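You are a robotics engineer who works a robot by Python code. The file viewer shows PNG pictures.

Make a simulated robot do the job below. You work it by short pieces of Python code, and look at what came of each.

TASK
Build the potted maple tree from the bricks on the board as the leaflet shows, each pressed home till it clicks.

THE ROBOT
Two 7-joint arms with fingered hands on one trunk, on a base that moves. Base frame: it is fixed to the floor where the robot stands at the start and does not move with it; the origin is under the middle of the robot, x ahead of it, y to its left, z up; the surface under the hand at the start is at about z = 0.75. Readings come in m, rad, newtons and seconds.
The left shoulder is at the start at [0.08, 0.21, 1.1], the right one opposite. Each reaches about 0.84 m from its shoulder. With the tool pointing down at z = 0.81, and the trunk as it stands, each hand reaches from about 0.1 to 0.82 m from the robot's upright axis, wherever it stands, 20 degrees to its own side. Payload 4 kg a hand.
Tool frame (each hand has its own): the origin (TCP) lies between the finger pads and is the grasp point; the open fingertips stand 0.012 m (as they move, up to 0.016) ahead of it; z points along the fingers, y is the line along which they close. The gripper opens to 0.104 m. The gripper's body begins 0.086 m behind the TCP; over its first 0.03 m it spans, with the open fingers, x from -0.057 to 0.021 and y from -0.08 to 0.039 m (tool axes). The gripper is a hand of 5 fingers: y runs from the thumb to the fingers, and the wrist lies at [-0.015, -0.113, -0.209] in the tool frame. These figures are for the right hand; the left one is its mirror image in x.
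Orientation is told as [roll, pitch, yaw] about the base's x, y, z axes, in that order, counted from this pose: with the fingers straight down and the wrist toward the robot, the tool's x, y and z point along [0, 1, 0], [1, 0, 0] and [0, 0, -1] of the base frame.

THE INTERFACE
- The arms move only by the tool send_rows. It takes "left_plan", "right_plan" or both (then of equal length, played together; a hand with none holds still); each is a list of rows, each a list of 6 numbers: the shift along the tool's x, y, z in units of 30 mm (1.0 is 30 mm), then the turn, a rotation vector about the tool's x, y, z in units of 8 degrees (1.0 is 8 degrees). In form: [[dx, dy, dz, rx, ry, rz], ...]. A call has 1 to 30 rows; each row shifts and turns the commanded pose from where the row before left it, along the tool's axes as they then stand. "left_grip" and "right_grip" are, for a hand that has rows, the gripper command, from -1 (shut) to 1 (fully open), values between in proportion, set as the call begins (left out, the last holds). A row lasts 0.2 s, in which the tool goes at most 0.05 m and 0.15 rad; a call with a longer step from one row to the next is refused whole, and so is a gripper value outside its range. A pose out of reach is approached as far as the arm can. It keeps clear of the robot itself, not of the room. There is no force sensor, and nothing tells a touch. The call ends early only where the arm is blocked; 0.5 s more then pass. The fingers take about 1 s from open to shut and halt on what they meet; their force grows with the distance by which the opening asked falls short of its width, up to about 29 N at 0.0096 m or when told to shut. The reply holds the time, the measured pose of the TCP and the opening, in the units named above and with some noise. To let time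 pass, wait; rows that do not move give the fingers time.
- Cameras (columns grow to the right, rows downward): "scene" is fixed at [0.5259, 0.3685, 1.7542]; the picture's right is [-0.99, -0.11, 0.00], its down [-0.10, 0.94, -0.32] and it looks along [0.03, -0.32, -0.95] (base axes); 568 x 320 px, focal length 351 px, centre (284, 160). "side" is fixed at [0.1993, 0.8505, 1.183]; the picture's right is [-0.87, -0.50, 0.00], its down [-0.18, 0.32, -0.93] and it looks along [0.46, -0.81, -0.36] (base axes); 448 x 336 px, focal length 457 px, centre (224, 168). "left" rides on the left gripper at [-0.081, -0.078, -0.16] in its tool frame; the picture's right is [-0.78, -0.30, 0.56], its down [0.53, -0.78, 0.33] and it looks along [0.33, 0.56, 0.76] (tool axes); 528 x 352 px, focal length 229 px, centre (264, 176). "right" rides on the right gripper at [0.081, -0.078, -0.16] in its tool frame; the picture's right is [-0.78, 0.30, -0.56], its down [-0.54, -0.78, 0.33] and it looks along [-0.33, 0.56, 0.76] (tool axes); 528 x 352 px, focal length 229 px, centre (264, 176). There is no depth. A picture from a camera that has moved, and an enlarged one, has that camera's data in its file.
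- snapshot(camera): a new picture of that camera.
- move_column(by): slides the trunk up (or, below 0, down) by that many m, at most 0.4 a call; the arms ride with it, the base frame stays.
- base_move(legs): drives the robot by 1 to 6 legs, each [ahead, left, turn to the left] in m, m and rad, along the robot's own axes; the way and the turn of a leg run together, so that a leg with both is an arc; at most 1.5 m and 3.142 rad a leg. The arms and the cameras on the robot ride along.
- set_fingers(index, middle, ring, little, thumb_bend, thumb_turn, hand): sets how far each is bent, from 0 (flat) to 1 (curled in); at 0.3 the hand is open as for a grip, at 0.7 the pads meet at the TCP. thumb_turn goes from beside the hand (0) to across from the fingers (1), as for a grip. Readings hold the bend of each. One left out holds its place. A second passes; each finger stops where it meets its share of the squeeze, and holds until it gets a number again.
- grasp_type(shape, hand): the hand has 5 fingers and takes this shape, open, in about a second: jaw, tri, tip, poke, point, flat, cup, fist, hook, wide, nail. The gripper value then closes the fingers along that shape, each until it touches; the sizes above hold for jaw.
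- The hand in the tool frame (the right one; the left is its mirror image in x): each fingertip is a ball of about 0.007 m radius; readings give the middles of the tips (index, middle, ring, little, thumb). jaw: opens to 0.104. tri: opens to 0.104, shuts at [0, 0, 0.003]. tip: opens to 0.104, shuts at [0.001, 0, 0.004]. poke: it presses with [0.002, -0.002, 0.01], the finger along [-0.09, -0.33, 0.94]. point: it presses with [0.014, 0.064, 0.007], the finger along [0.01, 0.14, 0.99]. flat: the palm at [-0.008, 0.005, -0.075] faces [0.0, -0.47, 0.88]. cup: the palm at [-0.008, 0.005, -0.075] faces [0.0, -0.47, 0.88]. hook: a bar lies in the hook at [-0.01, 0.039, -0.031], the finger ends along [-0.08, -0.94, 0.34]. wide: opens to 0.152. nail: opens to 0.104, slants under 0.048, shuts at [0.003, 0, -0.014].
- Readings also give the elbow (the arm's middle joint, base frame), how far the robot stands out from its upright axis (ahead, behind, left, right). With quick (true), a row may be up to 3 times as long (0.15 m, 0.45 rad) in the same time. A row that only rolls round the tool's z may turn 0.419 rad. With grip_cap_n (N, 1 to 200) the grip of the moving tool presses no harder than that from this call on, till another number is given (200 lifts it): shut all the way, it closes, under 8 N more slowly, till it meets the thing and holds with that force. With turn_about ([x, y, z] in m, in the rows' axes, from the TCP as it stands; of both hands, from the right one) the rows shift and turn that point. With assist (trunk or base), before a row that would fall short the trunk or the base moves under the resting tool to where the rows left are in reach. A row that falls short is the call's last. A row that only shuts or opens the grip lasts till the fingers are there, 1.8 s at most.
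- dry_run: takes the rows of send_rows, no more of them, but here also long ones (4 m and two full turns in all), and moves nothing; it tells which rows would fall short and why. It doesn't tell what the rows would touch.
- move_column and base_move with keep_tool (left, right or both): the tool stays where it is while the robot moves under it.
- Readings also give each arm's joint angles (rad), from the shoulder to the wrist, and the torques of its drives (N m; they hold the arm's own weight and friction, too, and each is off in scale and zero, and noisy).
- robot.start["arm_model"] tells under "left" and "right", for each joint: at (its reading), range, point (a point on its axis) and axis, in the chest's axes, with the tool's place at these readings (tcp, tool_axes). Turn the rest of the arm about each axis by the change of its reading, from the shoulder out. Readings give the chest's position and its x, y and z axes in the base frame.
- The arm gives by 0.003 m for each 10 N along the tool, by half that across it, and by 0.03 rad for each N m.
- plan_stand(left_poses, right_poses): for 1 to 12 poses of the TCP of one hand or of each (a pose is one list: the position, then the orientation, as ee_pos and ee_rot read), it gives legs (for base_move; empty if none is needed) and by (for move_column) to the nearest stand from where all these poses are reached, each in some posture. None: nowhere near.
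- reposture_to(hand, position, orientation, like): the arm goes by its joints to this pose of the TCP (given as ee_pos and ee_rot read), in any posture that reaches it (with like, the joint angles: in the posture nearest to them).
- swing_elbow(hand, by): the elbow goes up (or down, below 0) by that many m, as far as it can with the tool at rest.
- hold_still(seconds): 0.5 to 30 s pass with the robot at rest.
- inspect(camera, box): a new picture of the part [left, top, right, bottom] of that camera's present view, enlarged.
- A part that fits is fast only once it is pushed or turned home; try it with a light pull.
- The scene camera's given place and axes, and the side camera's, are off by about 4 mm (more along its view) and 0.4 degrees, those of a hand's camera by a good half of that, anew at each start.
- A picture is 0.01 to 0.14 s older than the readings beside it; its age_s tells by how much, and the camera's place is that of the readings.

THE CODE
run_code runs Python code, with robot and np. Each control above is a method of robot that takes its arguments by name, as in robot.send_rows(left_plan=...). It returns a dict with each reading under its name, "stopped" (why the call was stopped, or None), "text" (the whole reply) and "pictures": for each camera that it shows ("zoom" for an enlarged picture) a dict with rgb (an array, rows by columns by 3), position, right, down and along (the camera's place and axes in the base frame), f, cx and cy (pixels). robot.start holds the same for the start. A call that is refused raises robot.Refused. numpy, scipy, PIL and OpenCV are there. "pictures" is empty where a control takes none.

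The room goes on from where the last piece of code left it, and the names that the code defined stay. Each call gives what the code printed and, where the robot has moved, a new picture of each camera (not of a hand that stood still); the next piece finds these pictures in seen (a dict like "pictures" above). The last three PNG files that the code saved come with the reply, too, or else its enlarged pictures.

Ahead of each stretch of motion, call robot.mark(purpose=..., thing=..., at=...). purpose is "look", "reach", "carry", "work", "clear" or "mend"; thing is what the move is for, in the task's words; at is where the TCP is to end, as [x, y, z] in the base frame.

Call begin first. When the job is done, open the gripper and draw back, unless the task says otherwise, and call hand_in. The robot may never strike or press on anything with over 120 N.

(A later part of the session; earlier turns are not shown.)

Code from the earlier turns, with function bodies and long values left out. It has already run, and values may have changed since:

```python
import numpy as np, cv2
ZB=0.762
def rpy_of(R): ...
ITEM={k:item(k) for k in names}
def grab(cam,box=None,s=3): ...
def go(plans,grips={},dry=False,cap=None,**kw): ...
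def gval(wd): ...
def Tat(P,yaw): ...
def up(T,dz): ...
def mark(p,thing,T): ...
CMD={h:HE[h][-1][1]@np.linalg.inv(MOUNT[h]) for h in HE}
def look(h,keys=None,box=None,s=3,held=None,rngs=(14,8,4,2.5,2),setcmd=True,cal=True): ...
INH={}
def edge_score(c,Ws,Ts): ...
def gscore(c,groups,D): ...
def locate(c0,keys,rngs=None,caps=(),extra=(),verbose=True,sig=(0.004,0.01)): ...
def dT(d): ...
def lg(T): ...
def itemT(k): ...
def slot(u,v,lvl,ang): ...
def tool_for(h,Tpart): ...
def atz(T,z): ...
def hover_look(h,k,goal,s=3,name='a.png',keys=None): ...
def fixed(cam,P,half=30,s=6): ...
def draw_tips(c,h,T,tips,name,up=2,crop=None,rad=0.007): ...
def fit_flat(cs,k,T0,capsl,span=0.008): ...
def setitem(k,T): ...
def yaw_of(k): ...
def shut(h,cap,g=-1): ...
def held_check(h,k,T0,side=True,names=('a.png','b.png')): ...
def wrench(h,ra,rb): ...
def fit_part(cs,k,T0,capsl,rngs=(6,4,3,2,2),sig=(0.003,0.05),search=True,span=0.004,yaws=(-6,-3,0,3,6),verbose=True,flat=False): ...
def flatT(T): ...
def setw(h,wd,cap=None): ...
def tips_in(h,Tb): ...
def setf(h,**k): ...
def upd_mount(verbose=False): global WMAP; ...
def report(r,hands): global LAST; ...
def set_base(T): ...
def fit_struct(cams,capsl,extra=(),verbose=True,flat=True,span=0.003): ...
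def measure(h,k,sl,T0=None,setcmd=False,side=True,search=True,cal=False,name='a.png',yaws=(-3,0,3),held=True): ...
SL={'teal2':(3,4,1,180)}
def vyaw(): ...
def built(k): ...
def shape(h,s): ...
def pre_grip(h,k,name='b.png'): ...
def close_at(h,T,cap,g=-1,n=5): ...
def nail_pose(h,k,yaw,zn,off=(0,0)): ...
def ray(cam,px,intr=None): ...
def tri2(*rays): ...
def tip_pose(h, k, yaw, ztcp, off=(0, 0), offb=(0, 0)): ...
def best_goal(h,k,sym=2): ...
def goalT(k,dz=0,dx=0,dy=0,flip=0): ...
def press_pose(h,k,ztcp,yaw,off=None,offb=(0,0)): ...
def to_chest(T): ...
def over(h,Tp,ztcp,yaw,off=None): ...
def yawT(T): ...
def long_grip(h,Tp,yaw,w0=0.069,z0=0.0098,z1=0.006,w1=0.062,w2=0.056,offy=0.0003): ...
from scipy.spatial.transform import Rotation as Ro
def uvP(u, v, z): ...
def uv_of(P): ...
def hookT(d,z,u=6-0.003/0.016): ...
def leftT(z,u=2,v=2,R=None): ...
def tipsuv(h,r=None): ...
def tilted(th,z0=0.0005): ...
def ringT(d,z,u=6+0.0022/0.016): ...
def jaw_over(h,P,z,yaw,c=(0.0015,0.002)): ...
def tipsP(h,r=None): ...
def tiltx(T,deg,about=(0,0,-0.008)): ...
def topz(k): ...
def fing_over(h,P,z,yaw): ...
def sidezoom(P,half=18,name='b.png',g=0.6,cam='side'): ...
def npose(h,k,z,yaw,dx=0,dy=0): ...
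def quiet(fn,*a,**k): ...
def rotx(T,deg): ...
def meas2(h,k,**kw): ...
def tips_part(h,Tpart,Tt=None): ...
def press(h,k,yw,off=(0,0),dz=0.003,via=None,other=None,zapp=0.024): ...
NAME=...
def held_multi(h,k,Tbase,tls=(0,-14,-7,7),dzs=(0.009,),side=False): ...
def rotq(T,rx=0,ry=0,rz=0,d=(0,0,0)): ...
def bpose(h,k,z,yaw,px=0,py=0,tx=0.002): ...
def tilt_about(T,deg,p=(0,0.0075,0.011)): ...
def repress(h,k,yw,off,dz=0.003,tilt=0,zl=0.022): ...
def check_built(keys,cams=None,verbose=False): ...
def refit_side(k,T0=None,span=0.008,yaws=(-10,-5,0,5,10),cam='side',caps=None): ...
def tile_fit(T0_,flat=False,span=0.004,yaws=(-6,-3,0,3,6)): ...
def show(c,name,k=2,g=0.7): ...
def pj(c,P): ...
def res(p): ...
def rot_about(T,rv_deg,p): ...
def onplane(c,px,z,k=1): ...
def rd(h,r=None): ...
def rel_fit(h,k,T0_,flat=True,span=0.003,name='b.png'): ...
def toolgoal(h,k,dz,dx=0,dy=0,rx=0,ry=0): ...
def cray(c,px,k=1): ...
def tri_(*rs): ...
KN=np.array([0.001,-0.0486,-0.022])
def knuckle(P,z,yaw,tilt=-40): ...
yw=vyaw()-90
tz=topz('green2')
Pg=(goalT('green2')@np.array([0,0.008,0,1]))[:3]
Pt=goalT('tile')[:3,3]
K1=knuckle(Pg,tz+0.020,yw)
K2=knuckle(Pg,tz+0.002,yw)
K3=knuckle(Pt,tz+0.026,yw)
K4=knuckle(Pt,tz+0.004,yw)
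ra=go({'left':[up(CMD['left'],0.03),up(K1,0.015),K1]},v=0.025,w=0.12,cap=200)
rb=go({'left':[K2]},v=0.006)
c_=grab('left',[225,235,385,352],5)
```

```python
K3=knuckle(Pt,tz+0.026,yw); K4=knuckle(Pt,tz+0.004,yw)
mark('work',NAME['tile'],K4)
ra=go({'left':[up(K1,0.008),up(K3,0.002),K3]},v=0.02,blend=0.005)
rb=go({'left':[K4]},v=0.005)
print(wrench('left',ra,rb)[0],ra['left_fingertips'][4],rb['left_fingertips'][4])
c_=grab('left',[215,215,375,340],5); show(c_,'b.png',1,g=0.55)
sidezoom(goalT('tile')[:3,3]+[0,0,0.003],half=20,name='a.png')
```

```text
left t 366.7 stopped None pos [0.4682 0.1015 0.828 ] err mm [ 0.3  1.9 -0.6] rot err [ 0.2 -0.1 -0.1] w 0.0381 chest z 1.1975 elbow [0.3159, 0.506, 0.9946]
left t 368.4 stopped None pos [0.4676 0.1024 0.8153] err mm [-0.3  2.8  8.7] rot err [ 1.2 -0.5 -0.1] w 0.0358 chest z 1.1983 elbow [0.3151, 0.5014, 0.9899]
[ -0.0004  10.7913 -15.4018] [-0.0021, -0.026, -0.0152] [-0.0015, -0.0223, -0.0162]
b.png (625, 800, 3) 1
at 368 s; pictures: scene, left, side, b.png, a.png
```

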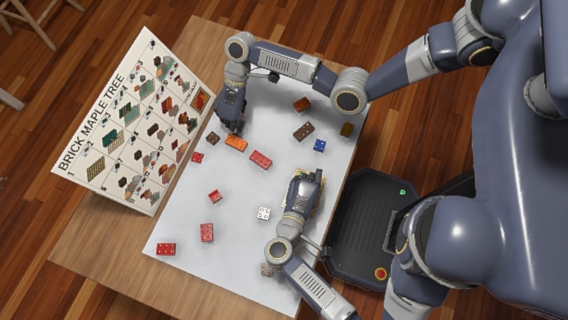

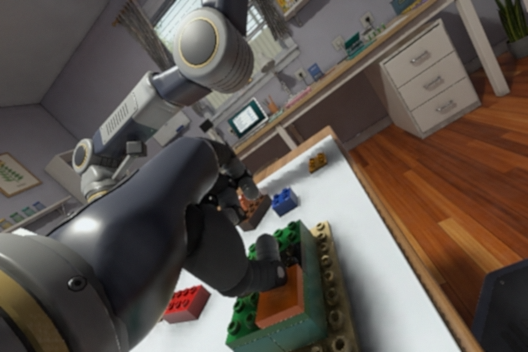

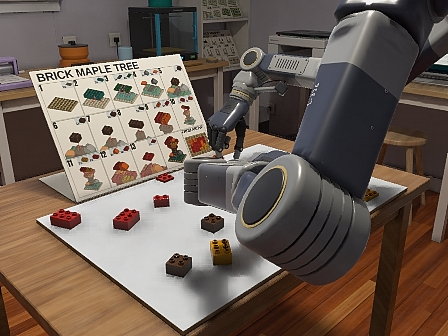

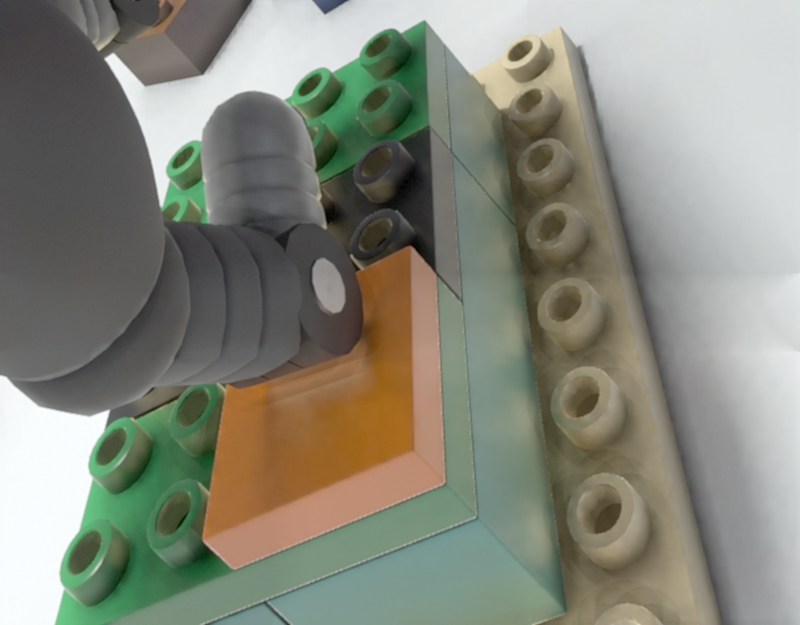

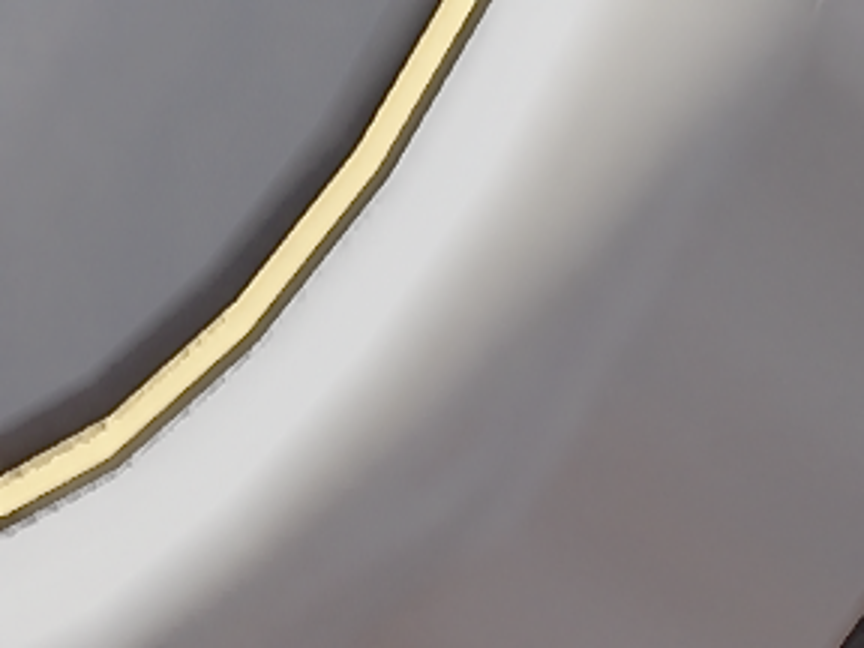

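```python
built('tile')
PARK_L=knuckle([0.54,0.31],0.875,-100,-25)
_,s=quiet(pre_grip,'right','gslope'); print(s)
ygs=yawT(itemT('gslope'))+90
Tr=bpose('right','gslope',ZB+0.0135,ygs,px=-0.0035,tx=0.0); Tr[:3,3]-=Tr[:3,1]*0.0008
mark('reach',NAME['gslope'],Tr)
r=go({'left':[up(K3,0.015),PARK_L],'right':[up(Tr,0.018),Tr]},n=9)
print(r['right_fingertips'],r['right_gripper_width'])
keep=CMD['right'].copy()
_,s=quiet(pre_grip,'right','gslope'); print(s)
print(np.round((CMD['right'][:3,3]-keep[:3,3])*1000,1))
c_=grab('right',[200,130,330,280],6); show(c_,'b.png',1)
sidezoom(goalT('black')[:3,3]+[0,0,0.004],half=30,name='a.png')
```

```text
locate n 1314 med 0.39 score 21.6 shift mm [ 0.2 -2.3 -0.1] poor {'brown24': 0.87, 'brownA': 0.85, 'brownB': 0.85}
 tool by vision [ 0.7072 -0.0672  0.7945] [-0.44 -0.14 74.5 ] vs cmd mm [-0.7   0.44  0.14] [-0.11 -0.32 -0.02]
 part gslope n 160 med 0.34 score 13.3 vs guess mm [0.08 0.16 0.  ] deg [ 0.   -0.    0.11] sd/px [0.05 0.08 0.  ]
 part in hand mm [-2.9 -2.1 38.3]
 tips in part frame mm [[-2.9, 27.7, 34.1], [4.8, -1.9, 84.8], [-2.9, -24.5, 35.2]]

left t 370.8 stopped None pos [0.5311 0.26   0.8772] err mm [1.4 2.4 1.6] rot err [ 0.2 -0.2 -0.4] w 0.0381 chest z 1.1999 elbow [0.3013, 0.5603, 1.08]
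right t 370.8 stopped None pos [ 0.7065 -0.071   0.77  ] err mm [ 0.2 -1.4  0.2] rot err [0.1 0.4 0. ] w 0.037 chest z 1.1999 elbow [0.3992, -0.0988, 0.9897]
[[-0.0003, 0.0257, 0.0042], [-0.0084, -0.0038, -0.0465], [-0.0254, -0.0066, -0.056], [-0.0366, -0.0075, -0.0618], [-0.0003, -0.0265, 0.003]] 0.037
locate n 881 med 0.2 score 22.0 shift mm [ 1.2 -2.3  0. ] poor {'base': 1.08}
 tool by vision [ 0.7064 -0.0704  0.7695] [ 0.51  0.04 74.56] vs cmd mm [ 0.18 -0.8  -0.26] [0.09 0.5  0.02]
 part gslope n 116 med 0.34 score 11.9 vs guess mm [-0.12 -0.19  0.  ] deg [ 0.    0.   -0.08] sd/px [0.05 0.08 0.  ]
 part in hand mm [-3.2  1.1 13.2]
 tips in part frame mm [[-2.8, 24.6, 9.0], [5.8, -4.9, 59.7], [-2.7, -27.6, 10.3]]

[ 0.2 -0.8 -0.3]
b.png (900, 780, 3) 1
at 371 s; pictures: scene, right, left, side, b.png, a.png
```

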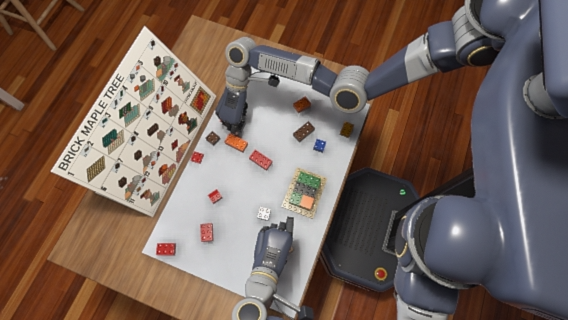

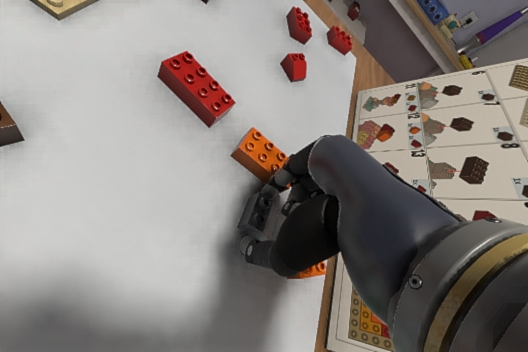

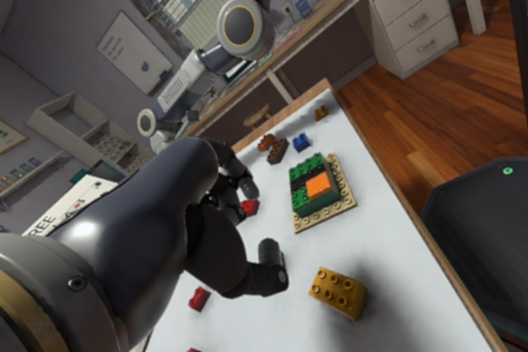

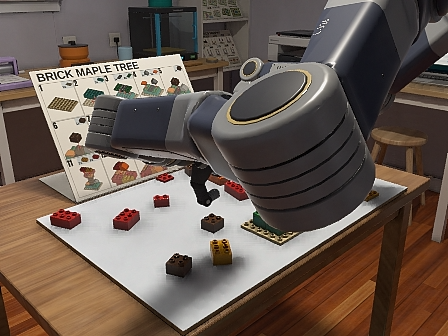

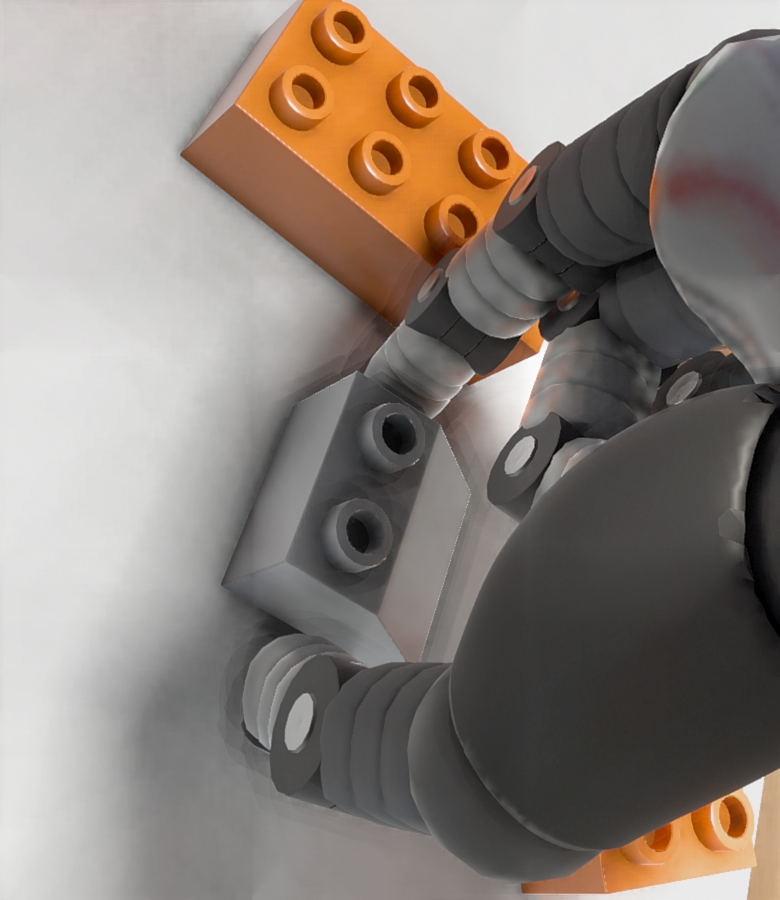

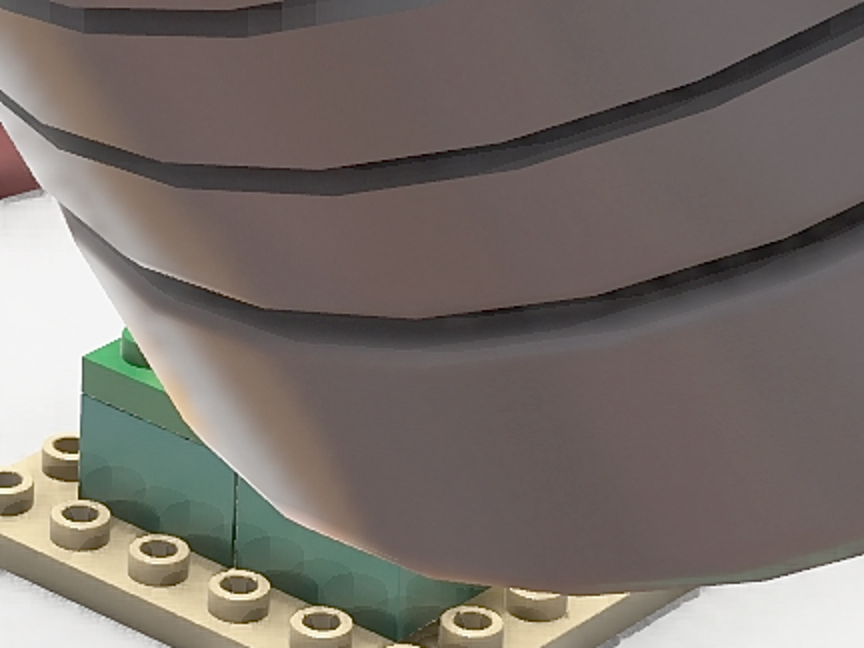

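```python
r=shut('right',4)
Tn=up(CMD['right'],0.015)
mark('carry',NAME['gslope'],Tn)
r=go({'right':[Tn]},v=0.007)
print(r['right_fingertips'],r['right_gripper_width'])
T_=held_check('right','gslope',up(itemT('gslope'),0.014),side=False)
print(np.round(tips_part('right',T_),1)[[0,4]])
```

```text
right t 371.8 stopped None pos [ 0.7079 -0.0712  0.7694] err mm [ 1.5 -0.8 -0.1] rot err [-0.  -0.2 -0.1] w 0.0176 chest z 1.1999 elbow [0.3992, -0.0988, 0.9897]
[[0.0006, 0.0183, 0.0051], [-0.0082, -0.0038, -0.0467], [0.0, -0.0203, 0.0039]] [0.61, 0.93, 0.95, 0.96, 0.62, 1.0]
right t 373.0 stopped None pos [ 0.7075 -0.0707  0.7849] err mm [ 1.1 -0.3  0.4] rot err [-0.1 -0.1 -0. ] w 0.0192 chest z 1.1999 elbow [0.4024, -0.0956, 0.9899]
[[-0.0007, 0.0153, 0.0038], [-0.0077, -0.0029, -0.0546], [-0.0248, -0.0059, -0.0621], [-0.0359, -0.0064, -0.0671], [0.0002, -0.0205, 0.0032]] 0.0192
locate n 1137 med 0.39 score 21.9 shift mm [ 0.1 -1.4  0.6] poor {'brownA': 1.55, 'brownB': 1.29}
 tool by vision [ 0.7069 -0.07    0.7848] [ 0.13  0.1  74.54] vs cmd mm [0.52 0.37 0.28] [-0.16 -0.35 -0.02]
 part gslope n 60 med 0.08 score 20.0 vs guess mm [-0.78 -2.39  0.68] deg [ 0.27 -0.1   0.65] sd/px [0.64 0.46 1.14]
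 in hand mm [-2.56 -1.87 13.84]  part z-ZB 14.68 tilt [-0.1  -0.27]
[[ -2.1  16.8   9.7]
 [ -3.3 -19.   10.5]]
at 373 s; pictures: scene, right, side, a.png, b.png
```

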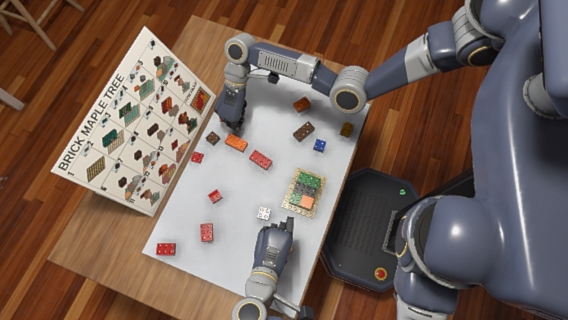

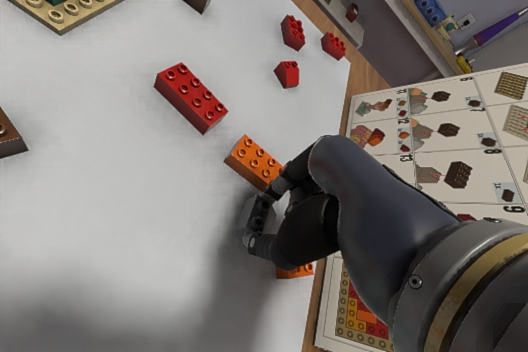

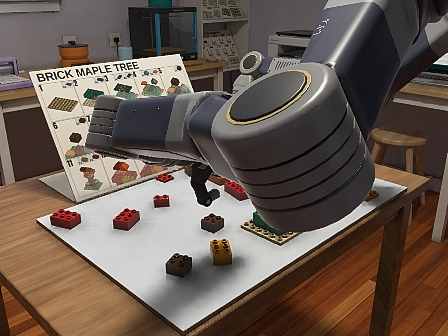

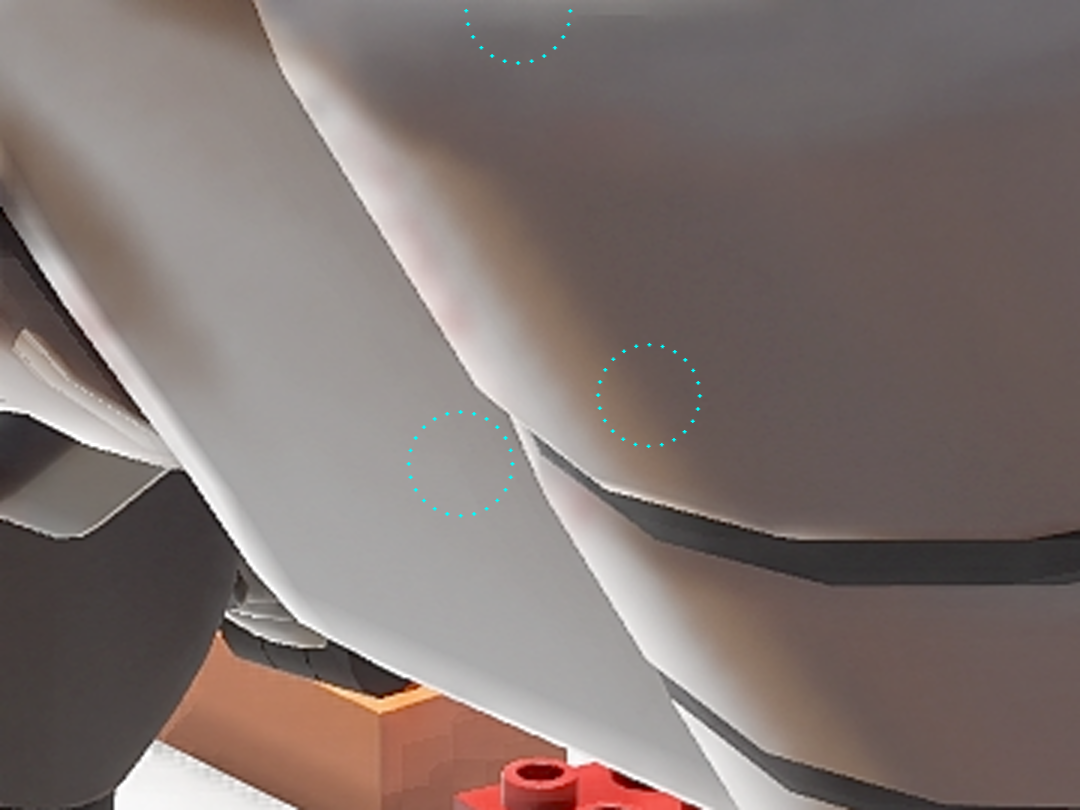

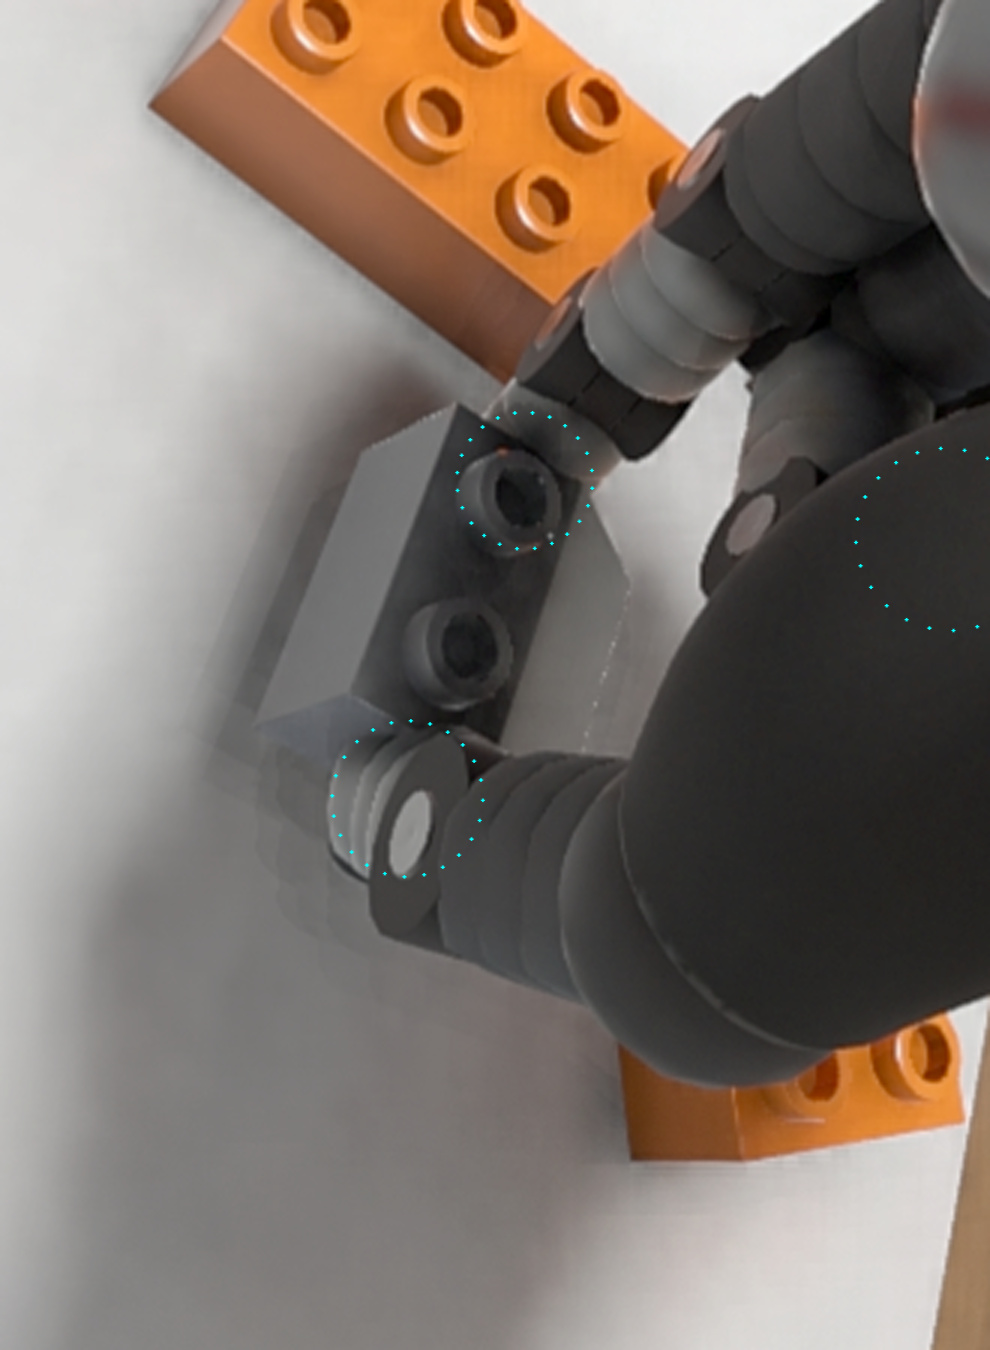

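```python
r=setw('right',0.025,6)
T_=held_check('right','gslope',T_,side=False)
print(np.round(tips_part('right',T_),1)[[0,4]])
```

```text
right t 374.1 stopped None pos [ 0.7076 -0.0707  0.7847] err mm [ 1.2 -0.3  0.2] rot err [ 0.  -0.1 -0. ] w 0.0239 chest z 1.1999 elbow [0.4024, -0.0956, 0.9899]
[[-0.0005, 0.0201, 0.0037], [-0.0075, -0.0042, -0.0495], [0.0002, -0.021, 0.0032]] [0.6, 0.95, 0.98, 0.99, 0.61, 1.0] [-0.14, 17.85, 0.36, 4.1, 0.83, -0.14, -0.02]
locate n 1123 med 0.38 score 22.0 shift mm [ 0.1 -1.3  0.5] poor {'brown24': 0.84, 'brownA': 1.33, 'brownB': 1.29}
 tool by vision [ 0.707  -0.07    0.7846] [ 0.15  0.08 74.53] vs cmd mm [0.64 0.39 0.11] [-0.13 -0.33 -0.03]
 part gslope n 77 med 0.12 score 21.8 vs guess mm [ 0.61  0.67 -1.95] deg [-1.26 -1.9  -0.27] sd/px [0.51 0.36 0.9 ]
 in hand mm [-2.87 -1.12 15.62]  part z-ZB 12.72 tilt [-1.99  0.99]
[[ -2.3  20.6  12.1]
 [ -3.2 -20.5  12.3]]
at 374 s; pictures: scene, right, side, a.png, b.png
```

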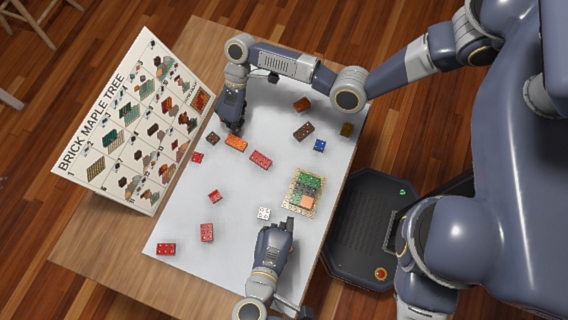

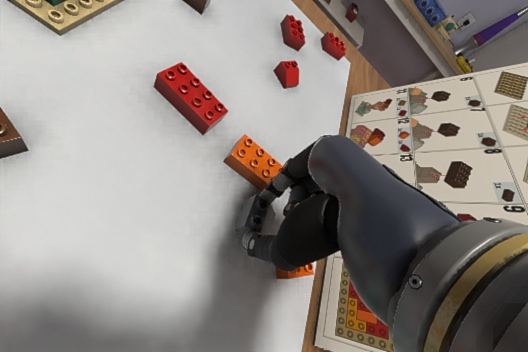

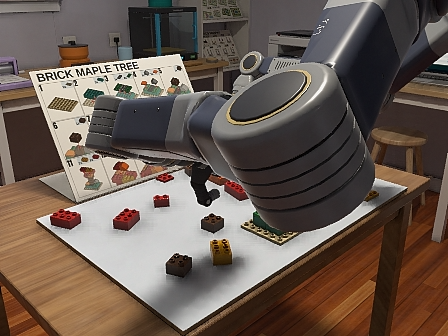

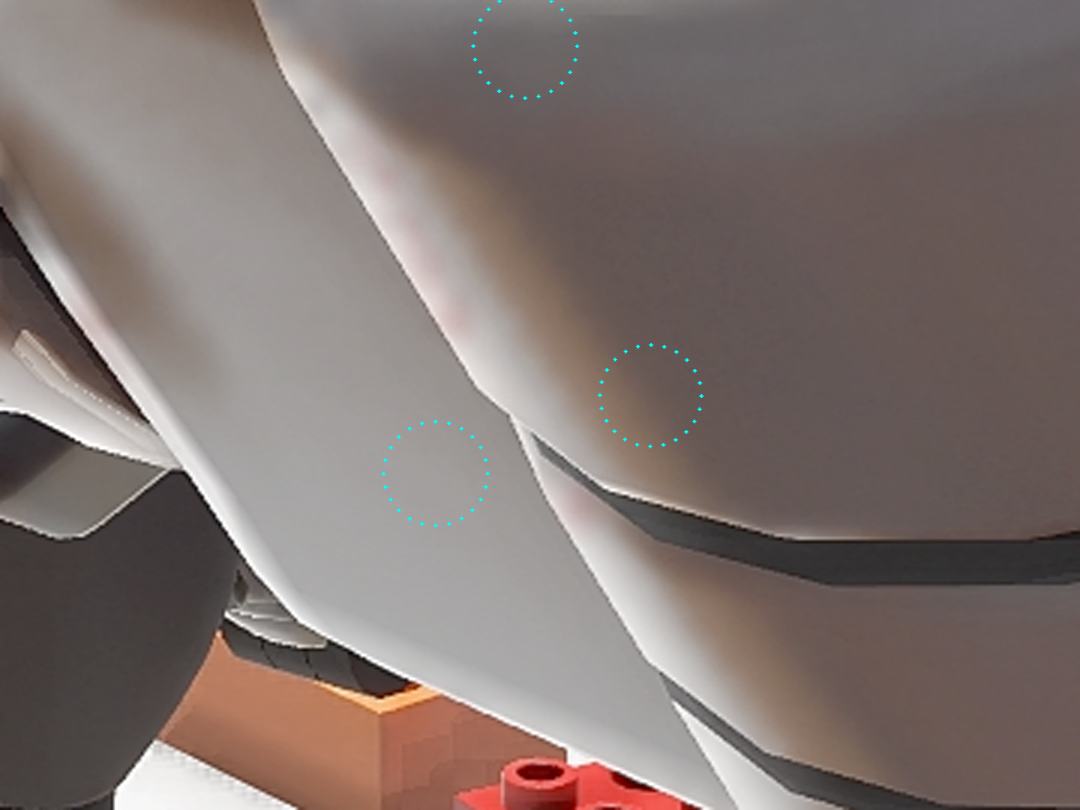

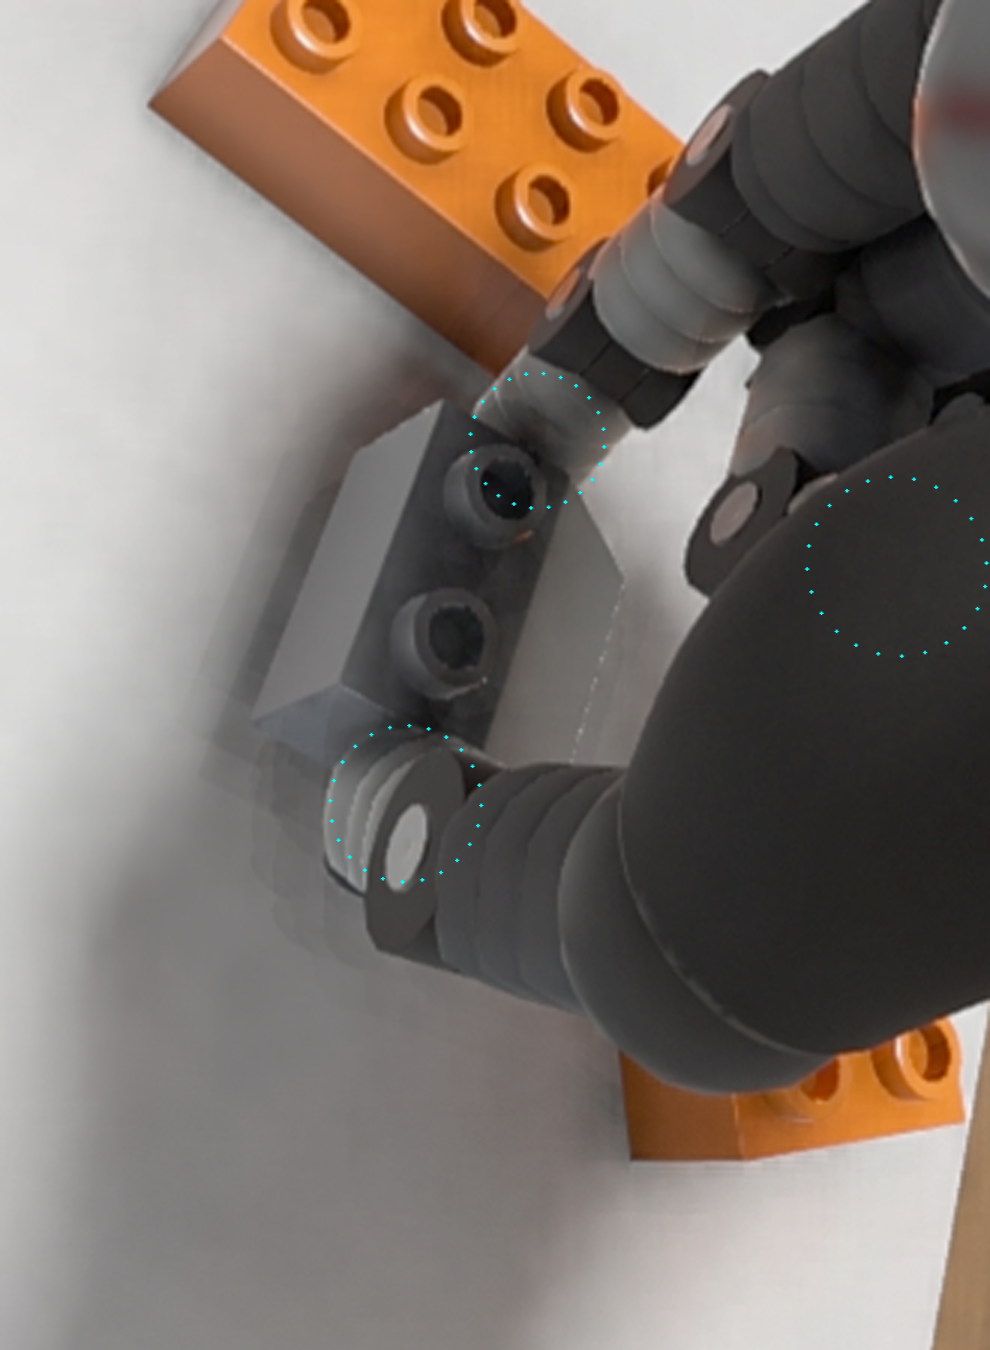

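```python
import inspect as _insp
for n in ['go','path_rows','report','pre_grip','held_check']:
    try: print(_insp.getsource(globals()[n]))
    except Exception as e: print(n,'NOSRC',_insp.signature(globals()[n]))
print(KN, NAME)
c=grab('scene',None,2); show(c,'a.png',1)
c=grab('right',None,2); show(c,'b.png',1)
c=grab('left',None,2); show(c,'c.png',1)
```

```text
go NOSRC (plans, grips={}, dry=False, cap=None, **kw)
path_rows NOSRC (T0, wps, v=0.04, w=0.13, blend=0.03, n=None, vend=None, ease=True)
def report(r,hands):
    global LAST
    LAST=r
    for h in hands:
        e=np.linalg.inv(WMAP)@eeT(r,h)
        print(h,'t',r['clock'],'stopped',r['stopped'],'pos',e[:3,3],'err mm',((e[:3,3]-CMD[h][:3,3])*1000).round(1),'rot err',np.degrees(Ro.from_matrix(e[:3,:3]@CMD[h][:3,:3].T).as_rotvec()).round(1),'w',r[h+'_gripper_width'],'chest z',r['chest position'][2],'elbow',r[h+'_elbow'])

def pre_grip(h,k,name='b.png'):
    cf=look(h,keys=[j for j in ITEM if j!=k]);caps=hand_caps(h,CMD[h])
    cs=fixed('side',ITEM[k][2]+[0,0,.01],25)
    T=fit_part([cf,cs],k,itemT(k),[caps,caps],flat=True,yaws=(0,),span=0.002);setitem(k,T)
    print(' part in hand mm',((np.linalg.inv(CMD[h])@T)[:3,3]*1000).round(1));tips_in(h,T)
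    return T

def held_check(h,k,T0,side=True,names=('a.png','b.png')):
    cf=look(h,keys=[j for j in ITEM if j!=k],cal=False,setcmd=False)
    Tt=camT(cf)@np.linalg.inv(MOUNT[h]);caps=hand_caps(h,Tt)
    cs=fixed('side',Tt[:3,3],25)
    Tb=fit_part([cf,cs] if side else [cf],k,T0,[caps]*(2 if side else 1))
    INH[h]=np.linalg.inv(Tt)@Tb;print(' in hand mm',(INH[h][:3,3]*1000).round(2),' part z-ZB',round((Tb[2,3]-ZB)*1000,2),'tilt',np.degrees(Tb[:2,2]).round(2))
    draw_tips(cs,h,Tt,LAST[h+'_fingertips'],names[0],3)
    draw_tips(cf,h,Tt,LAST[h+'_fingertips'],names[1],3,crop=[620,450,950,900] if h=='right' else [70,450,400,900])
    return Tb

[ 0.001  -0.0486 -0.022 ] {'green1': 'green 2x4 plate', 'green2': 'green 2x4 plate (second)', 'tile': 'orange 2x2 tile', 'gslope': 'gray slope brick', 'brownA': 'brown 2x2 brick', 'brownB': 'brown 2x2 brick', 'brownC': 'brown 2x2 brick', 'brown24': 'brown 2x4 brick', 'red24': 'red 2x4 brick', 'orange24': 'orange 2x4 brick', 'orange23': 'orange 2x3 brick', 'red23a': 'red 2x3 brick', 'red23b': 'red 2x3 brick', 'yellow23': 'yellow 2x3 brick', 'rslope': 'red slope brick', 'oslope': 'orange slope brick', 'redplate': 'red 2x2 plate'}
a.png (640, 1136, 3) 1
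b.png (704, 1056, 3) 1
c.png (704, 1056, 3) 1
at 374 s; pictures: a.png, b.png, c.png
```

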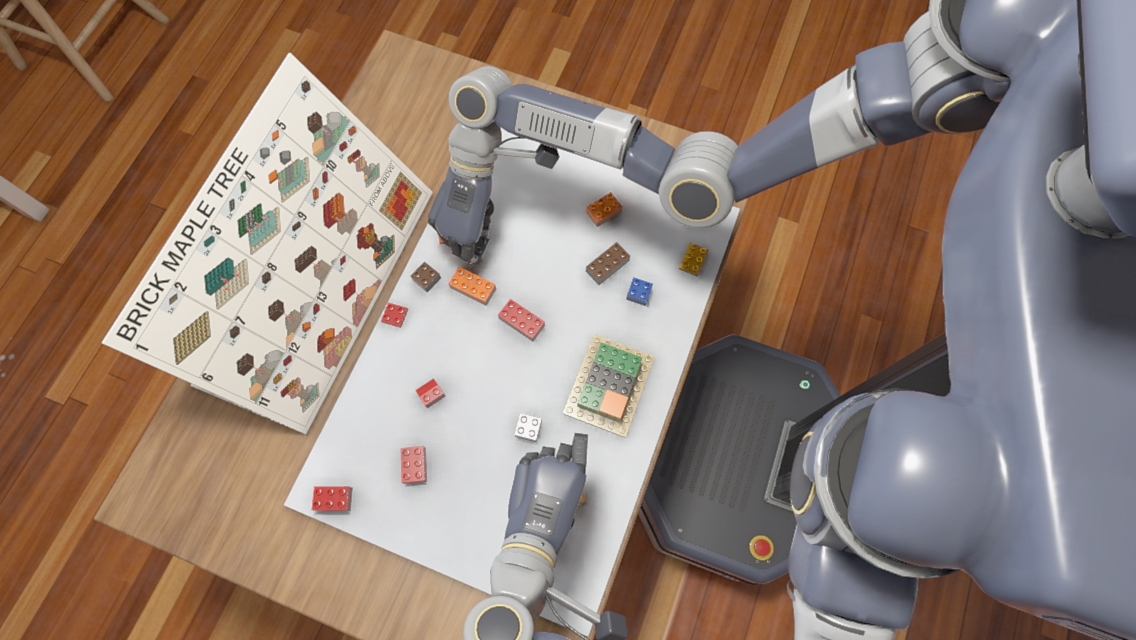

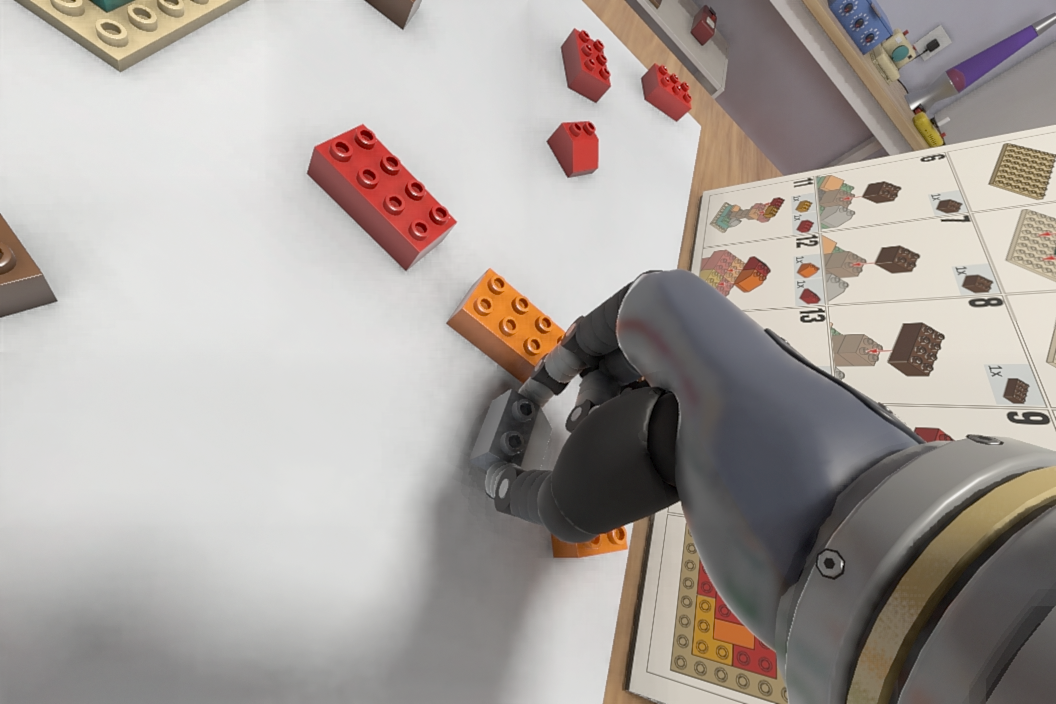

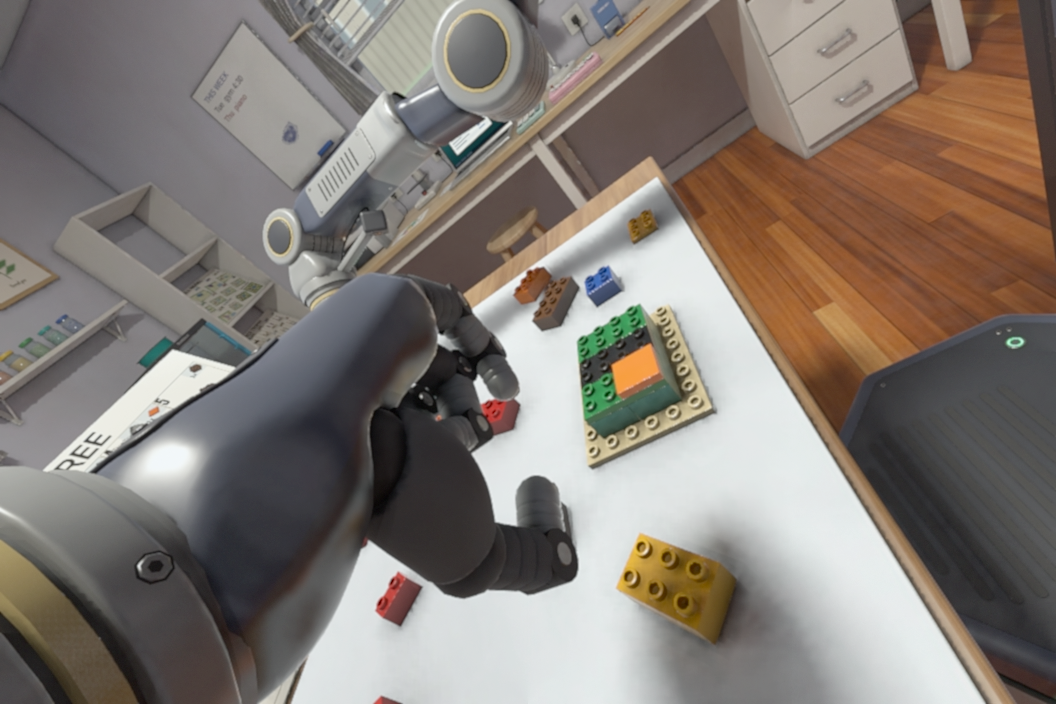

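```python
SL['gslope']=(6,4,5,0)
h='right';k='gslope'
print(np.round(INH[h],4))
r=robot.snapshot(camera='right')
Tt0=CMD[h].copy()
T0=CMD[h]@INH[h]
print(T0[:3,3],yawT(T0))
cf=look(h,held=k,keys=[j for j in ITEM if j!=k],setcmd=True,cal=False)
T0=CMD[h]@INH[h]
it=ITEM.pop(k)
Tb=held_check(h,k,T0,side=False)
print(tips_part(h,Tb)[[0,1,4]].round(1), yawT(Tb))
Tg=toolgoal(h,k,0.022); print(Tg[:3,3],np.degrees(rpy_of(Tg[:3,:3])))
```

```text
[[-0.9992  0.0053  0.0408 -0.0029]
 [ 0.0056  1.      0.006  -0.0011]
 [-0.0408  0.0062 -0.9991  0.0156]
 [ 0.      0.      0.      1.    ]]
[ 0.7087 -0.0722  0.7689] -15.118349562739702
locate n 1124 med 0.38 score 21.9 shift mm [ 0.1 -1.3  0.5] poor {'brown24': 0.83, 'brownA': 0.99, 'brownB': 1.28}
 tool by vision [ 0.707  -0.07    0.7846] [ 0.15  0.08 74.53] vs cmd mm [0.64 0.39 0.11] [-0.13 -0.33 -0.03]
locate n 1124 med 0.38 score 21.9 shift mm [ 0.1 -1.3  0.5] poor {'brown24': 0.84, 'brownA': 0.96, 'brownB': 1.27}
 tool by vision [ 0.707  -0.07    0.7846] [ 0.15  0.08 74.53] vs cmd mm [0. 0. 0.] [-0. -0.  0.]
 part gslope n 77 med 0.13 score 21.5 vs guess mm [ 0.1   0.09 -0.21] deg [0.   0.05 0.03] sd/px [0.53 0.38 0.93]
 in hand mm [-2.94 -1.01 15.83]  part z-ZB 12.52 tilt [-1.94  0.99]
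[[ -1.8  21.   12.3]
 [  7.1  -3.6  65.1]
 [ -2.8 -20.1  12.6]] -15.120275657892263
[0.498  0.0809 0.8262] [  2.2877  -0.3536 -15.2914]
at 374 s; pictures: a.png, b.png
```

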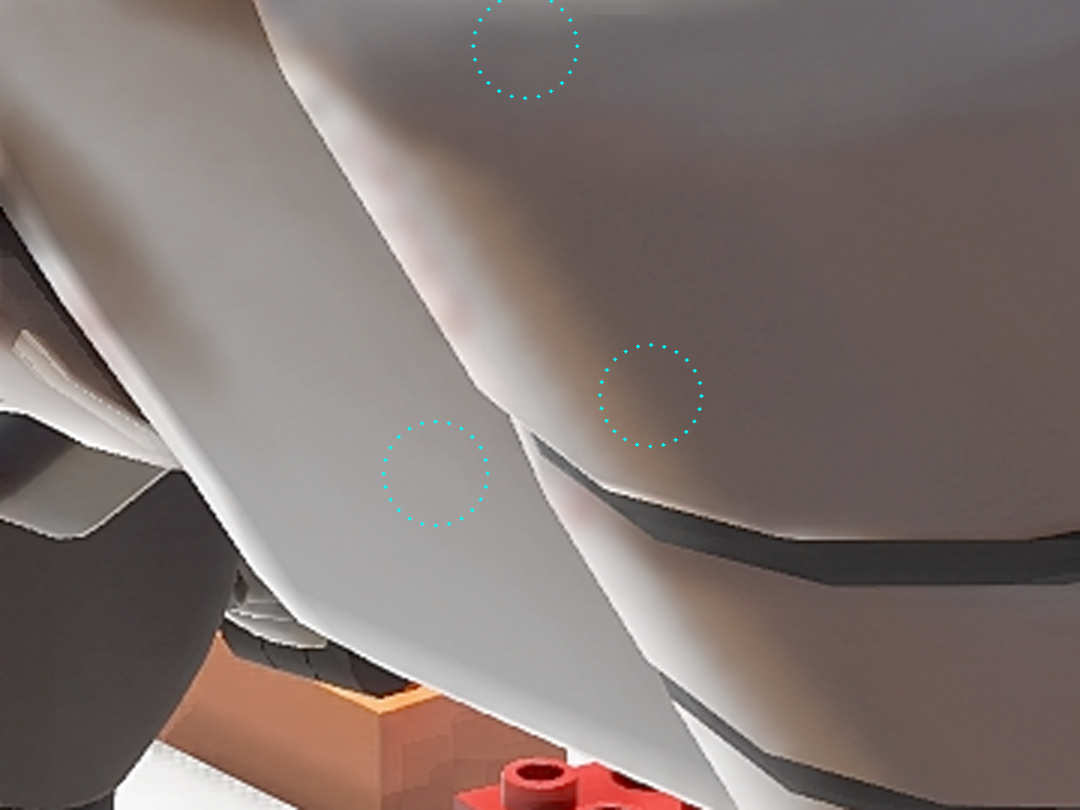

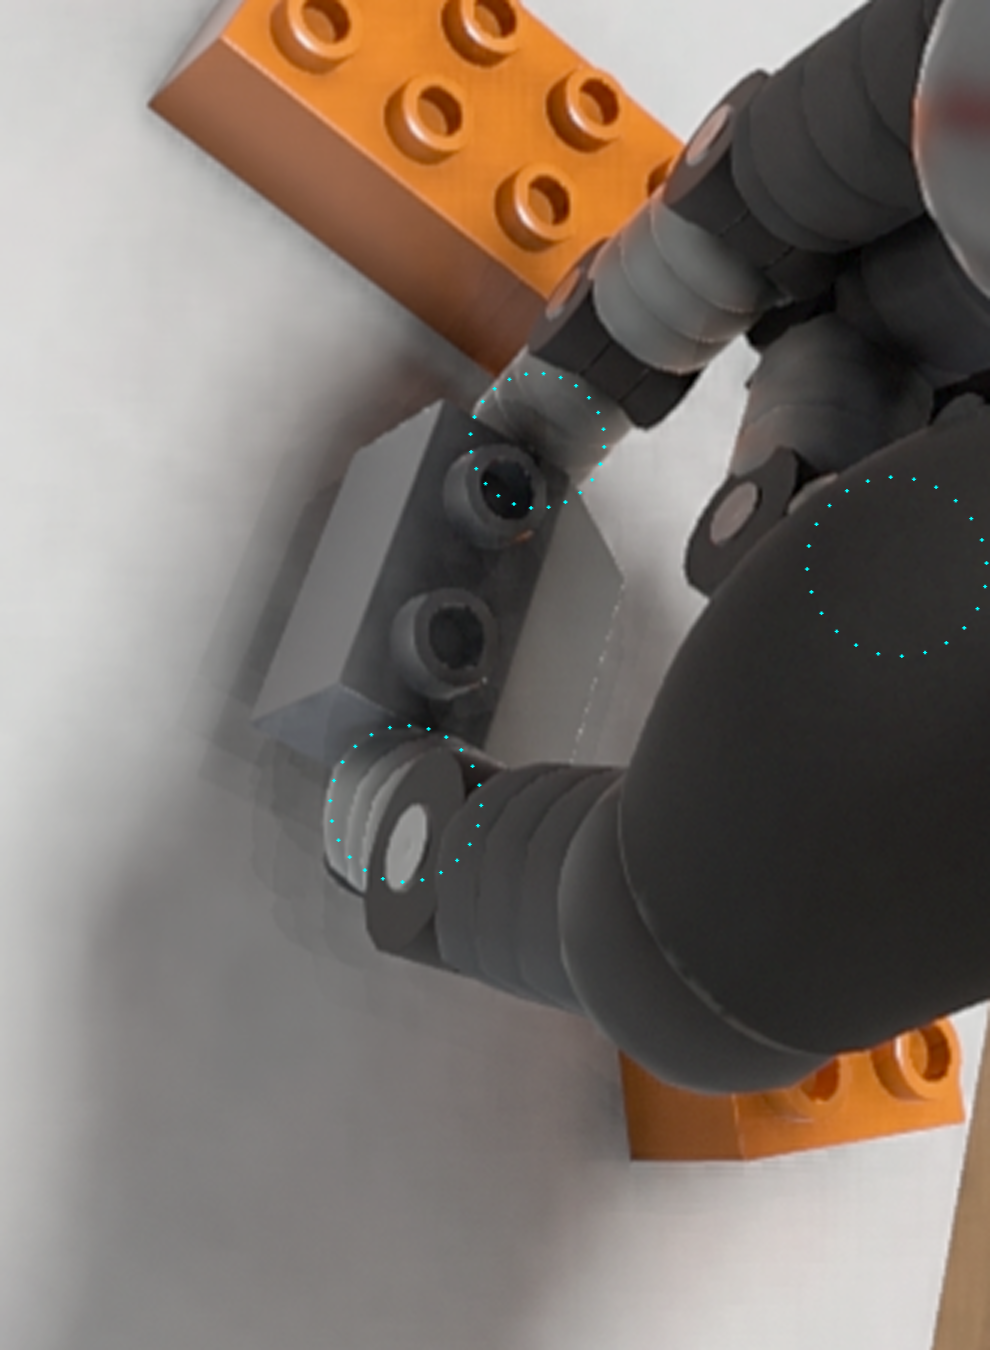

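```python
Tg=toolgoal(h,k,0.020)
A=up(CMD[h],0.050)
wp=[A,up(Tg,0.022),Tg]
print(go({h:wp},dry=True))
mark('carry',NAME[k],toolgoal(h,k,0.0035))
r=go({h:wp},v=0.025)
Tb=meas2(h,k,setcmd=True)
```

```text
16 rows; every row is in reach
right fingertips at the last pose, as now bent (base frame): [[0.515, 0.075, 0.825], [0.489, 0.072, 0.878], [0.482, 0.056, 0.886], [0.477, 0.044, 0.892], [0.475, 0.086, 0.825]]
every row is in reach
right fingertips at the last pose, as now bent (base frame): [[0.515, 0.075, 0.825], [0.489, 0.072, 0.878], [0.482, 0.056, 0.886], [0.477, 0.044, 0.892], [0.475, 0.086, 0.825]]
right t 378.0 stopped None pos [0.4978 0.0793 0.8248] err mm [-0.2 -1.6  0.6] rot err [0.  0.1 0.2] w 0.0239 chest z 1.1988 elbow [0.1857, -0.1004, 0.8965]
  other: locate n 2237 med 0.64 score 17.5 shift mm [ 3.6 -0.7  4.5] poor {'base': 1.09, 'orange23': 0.71, 'blue': 0.75, 'yellow23': 0.97, 'teal2': 0.74, 'teal3': 1.16, 'green2': 0.82}
locate n 1439 med 0.26 score 24.0 shift mm [ 2.4  1.5 -0. ] poor {}
 tool by vision [0.4976 0.0797 0.8247] [  2.31  -0.31 -15.2 ] vs cmd mm [-0.38 -1.15  0.51] [0.04 0.04 0.09]
 base n 2085 med 0.41 score 15.5 moved mm [-0.12  2.56  0.  ] deg [-0.    0.   -0.01]
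 part gslope n 143 med 0.16 score 20.1 vs guess mm [-1.1   1.11  1.95] deg [ 0.01  1.72 -0.56] sd/px [0.1  0.09 0.12]
 => part in goal frame mm [ 2.85 -0.65 22.46] deg [-1.71 -0.4  -0.45] in hand [-2.1 -2.4 13.9]
at 378 s; pictures: scene, right, side, a.png
```

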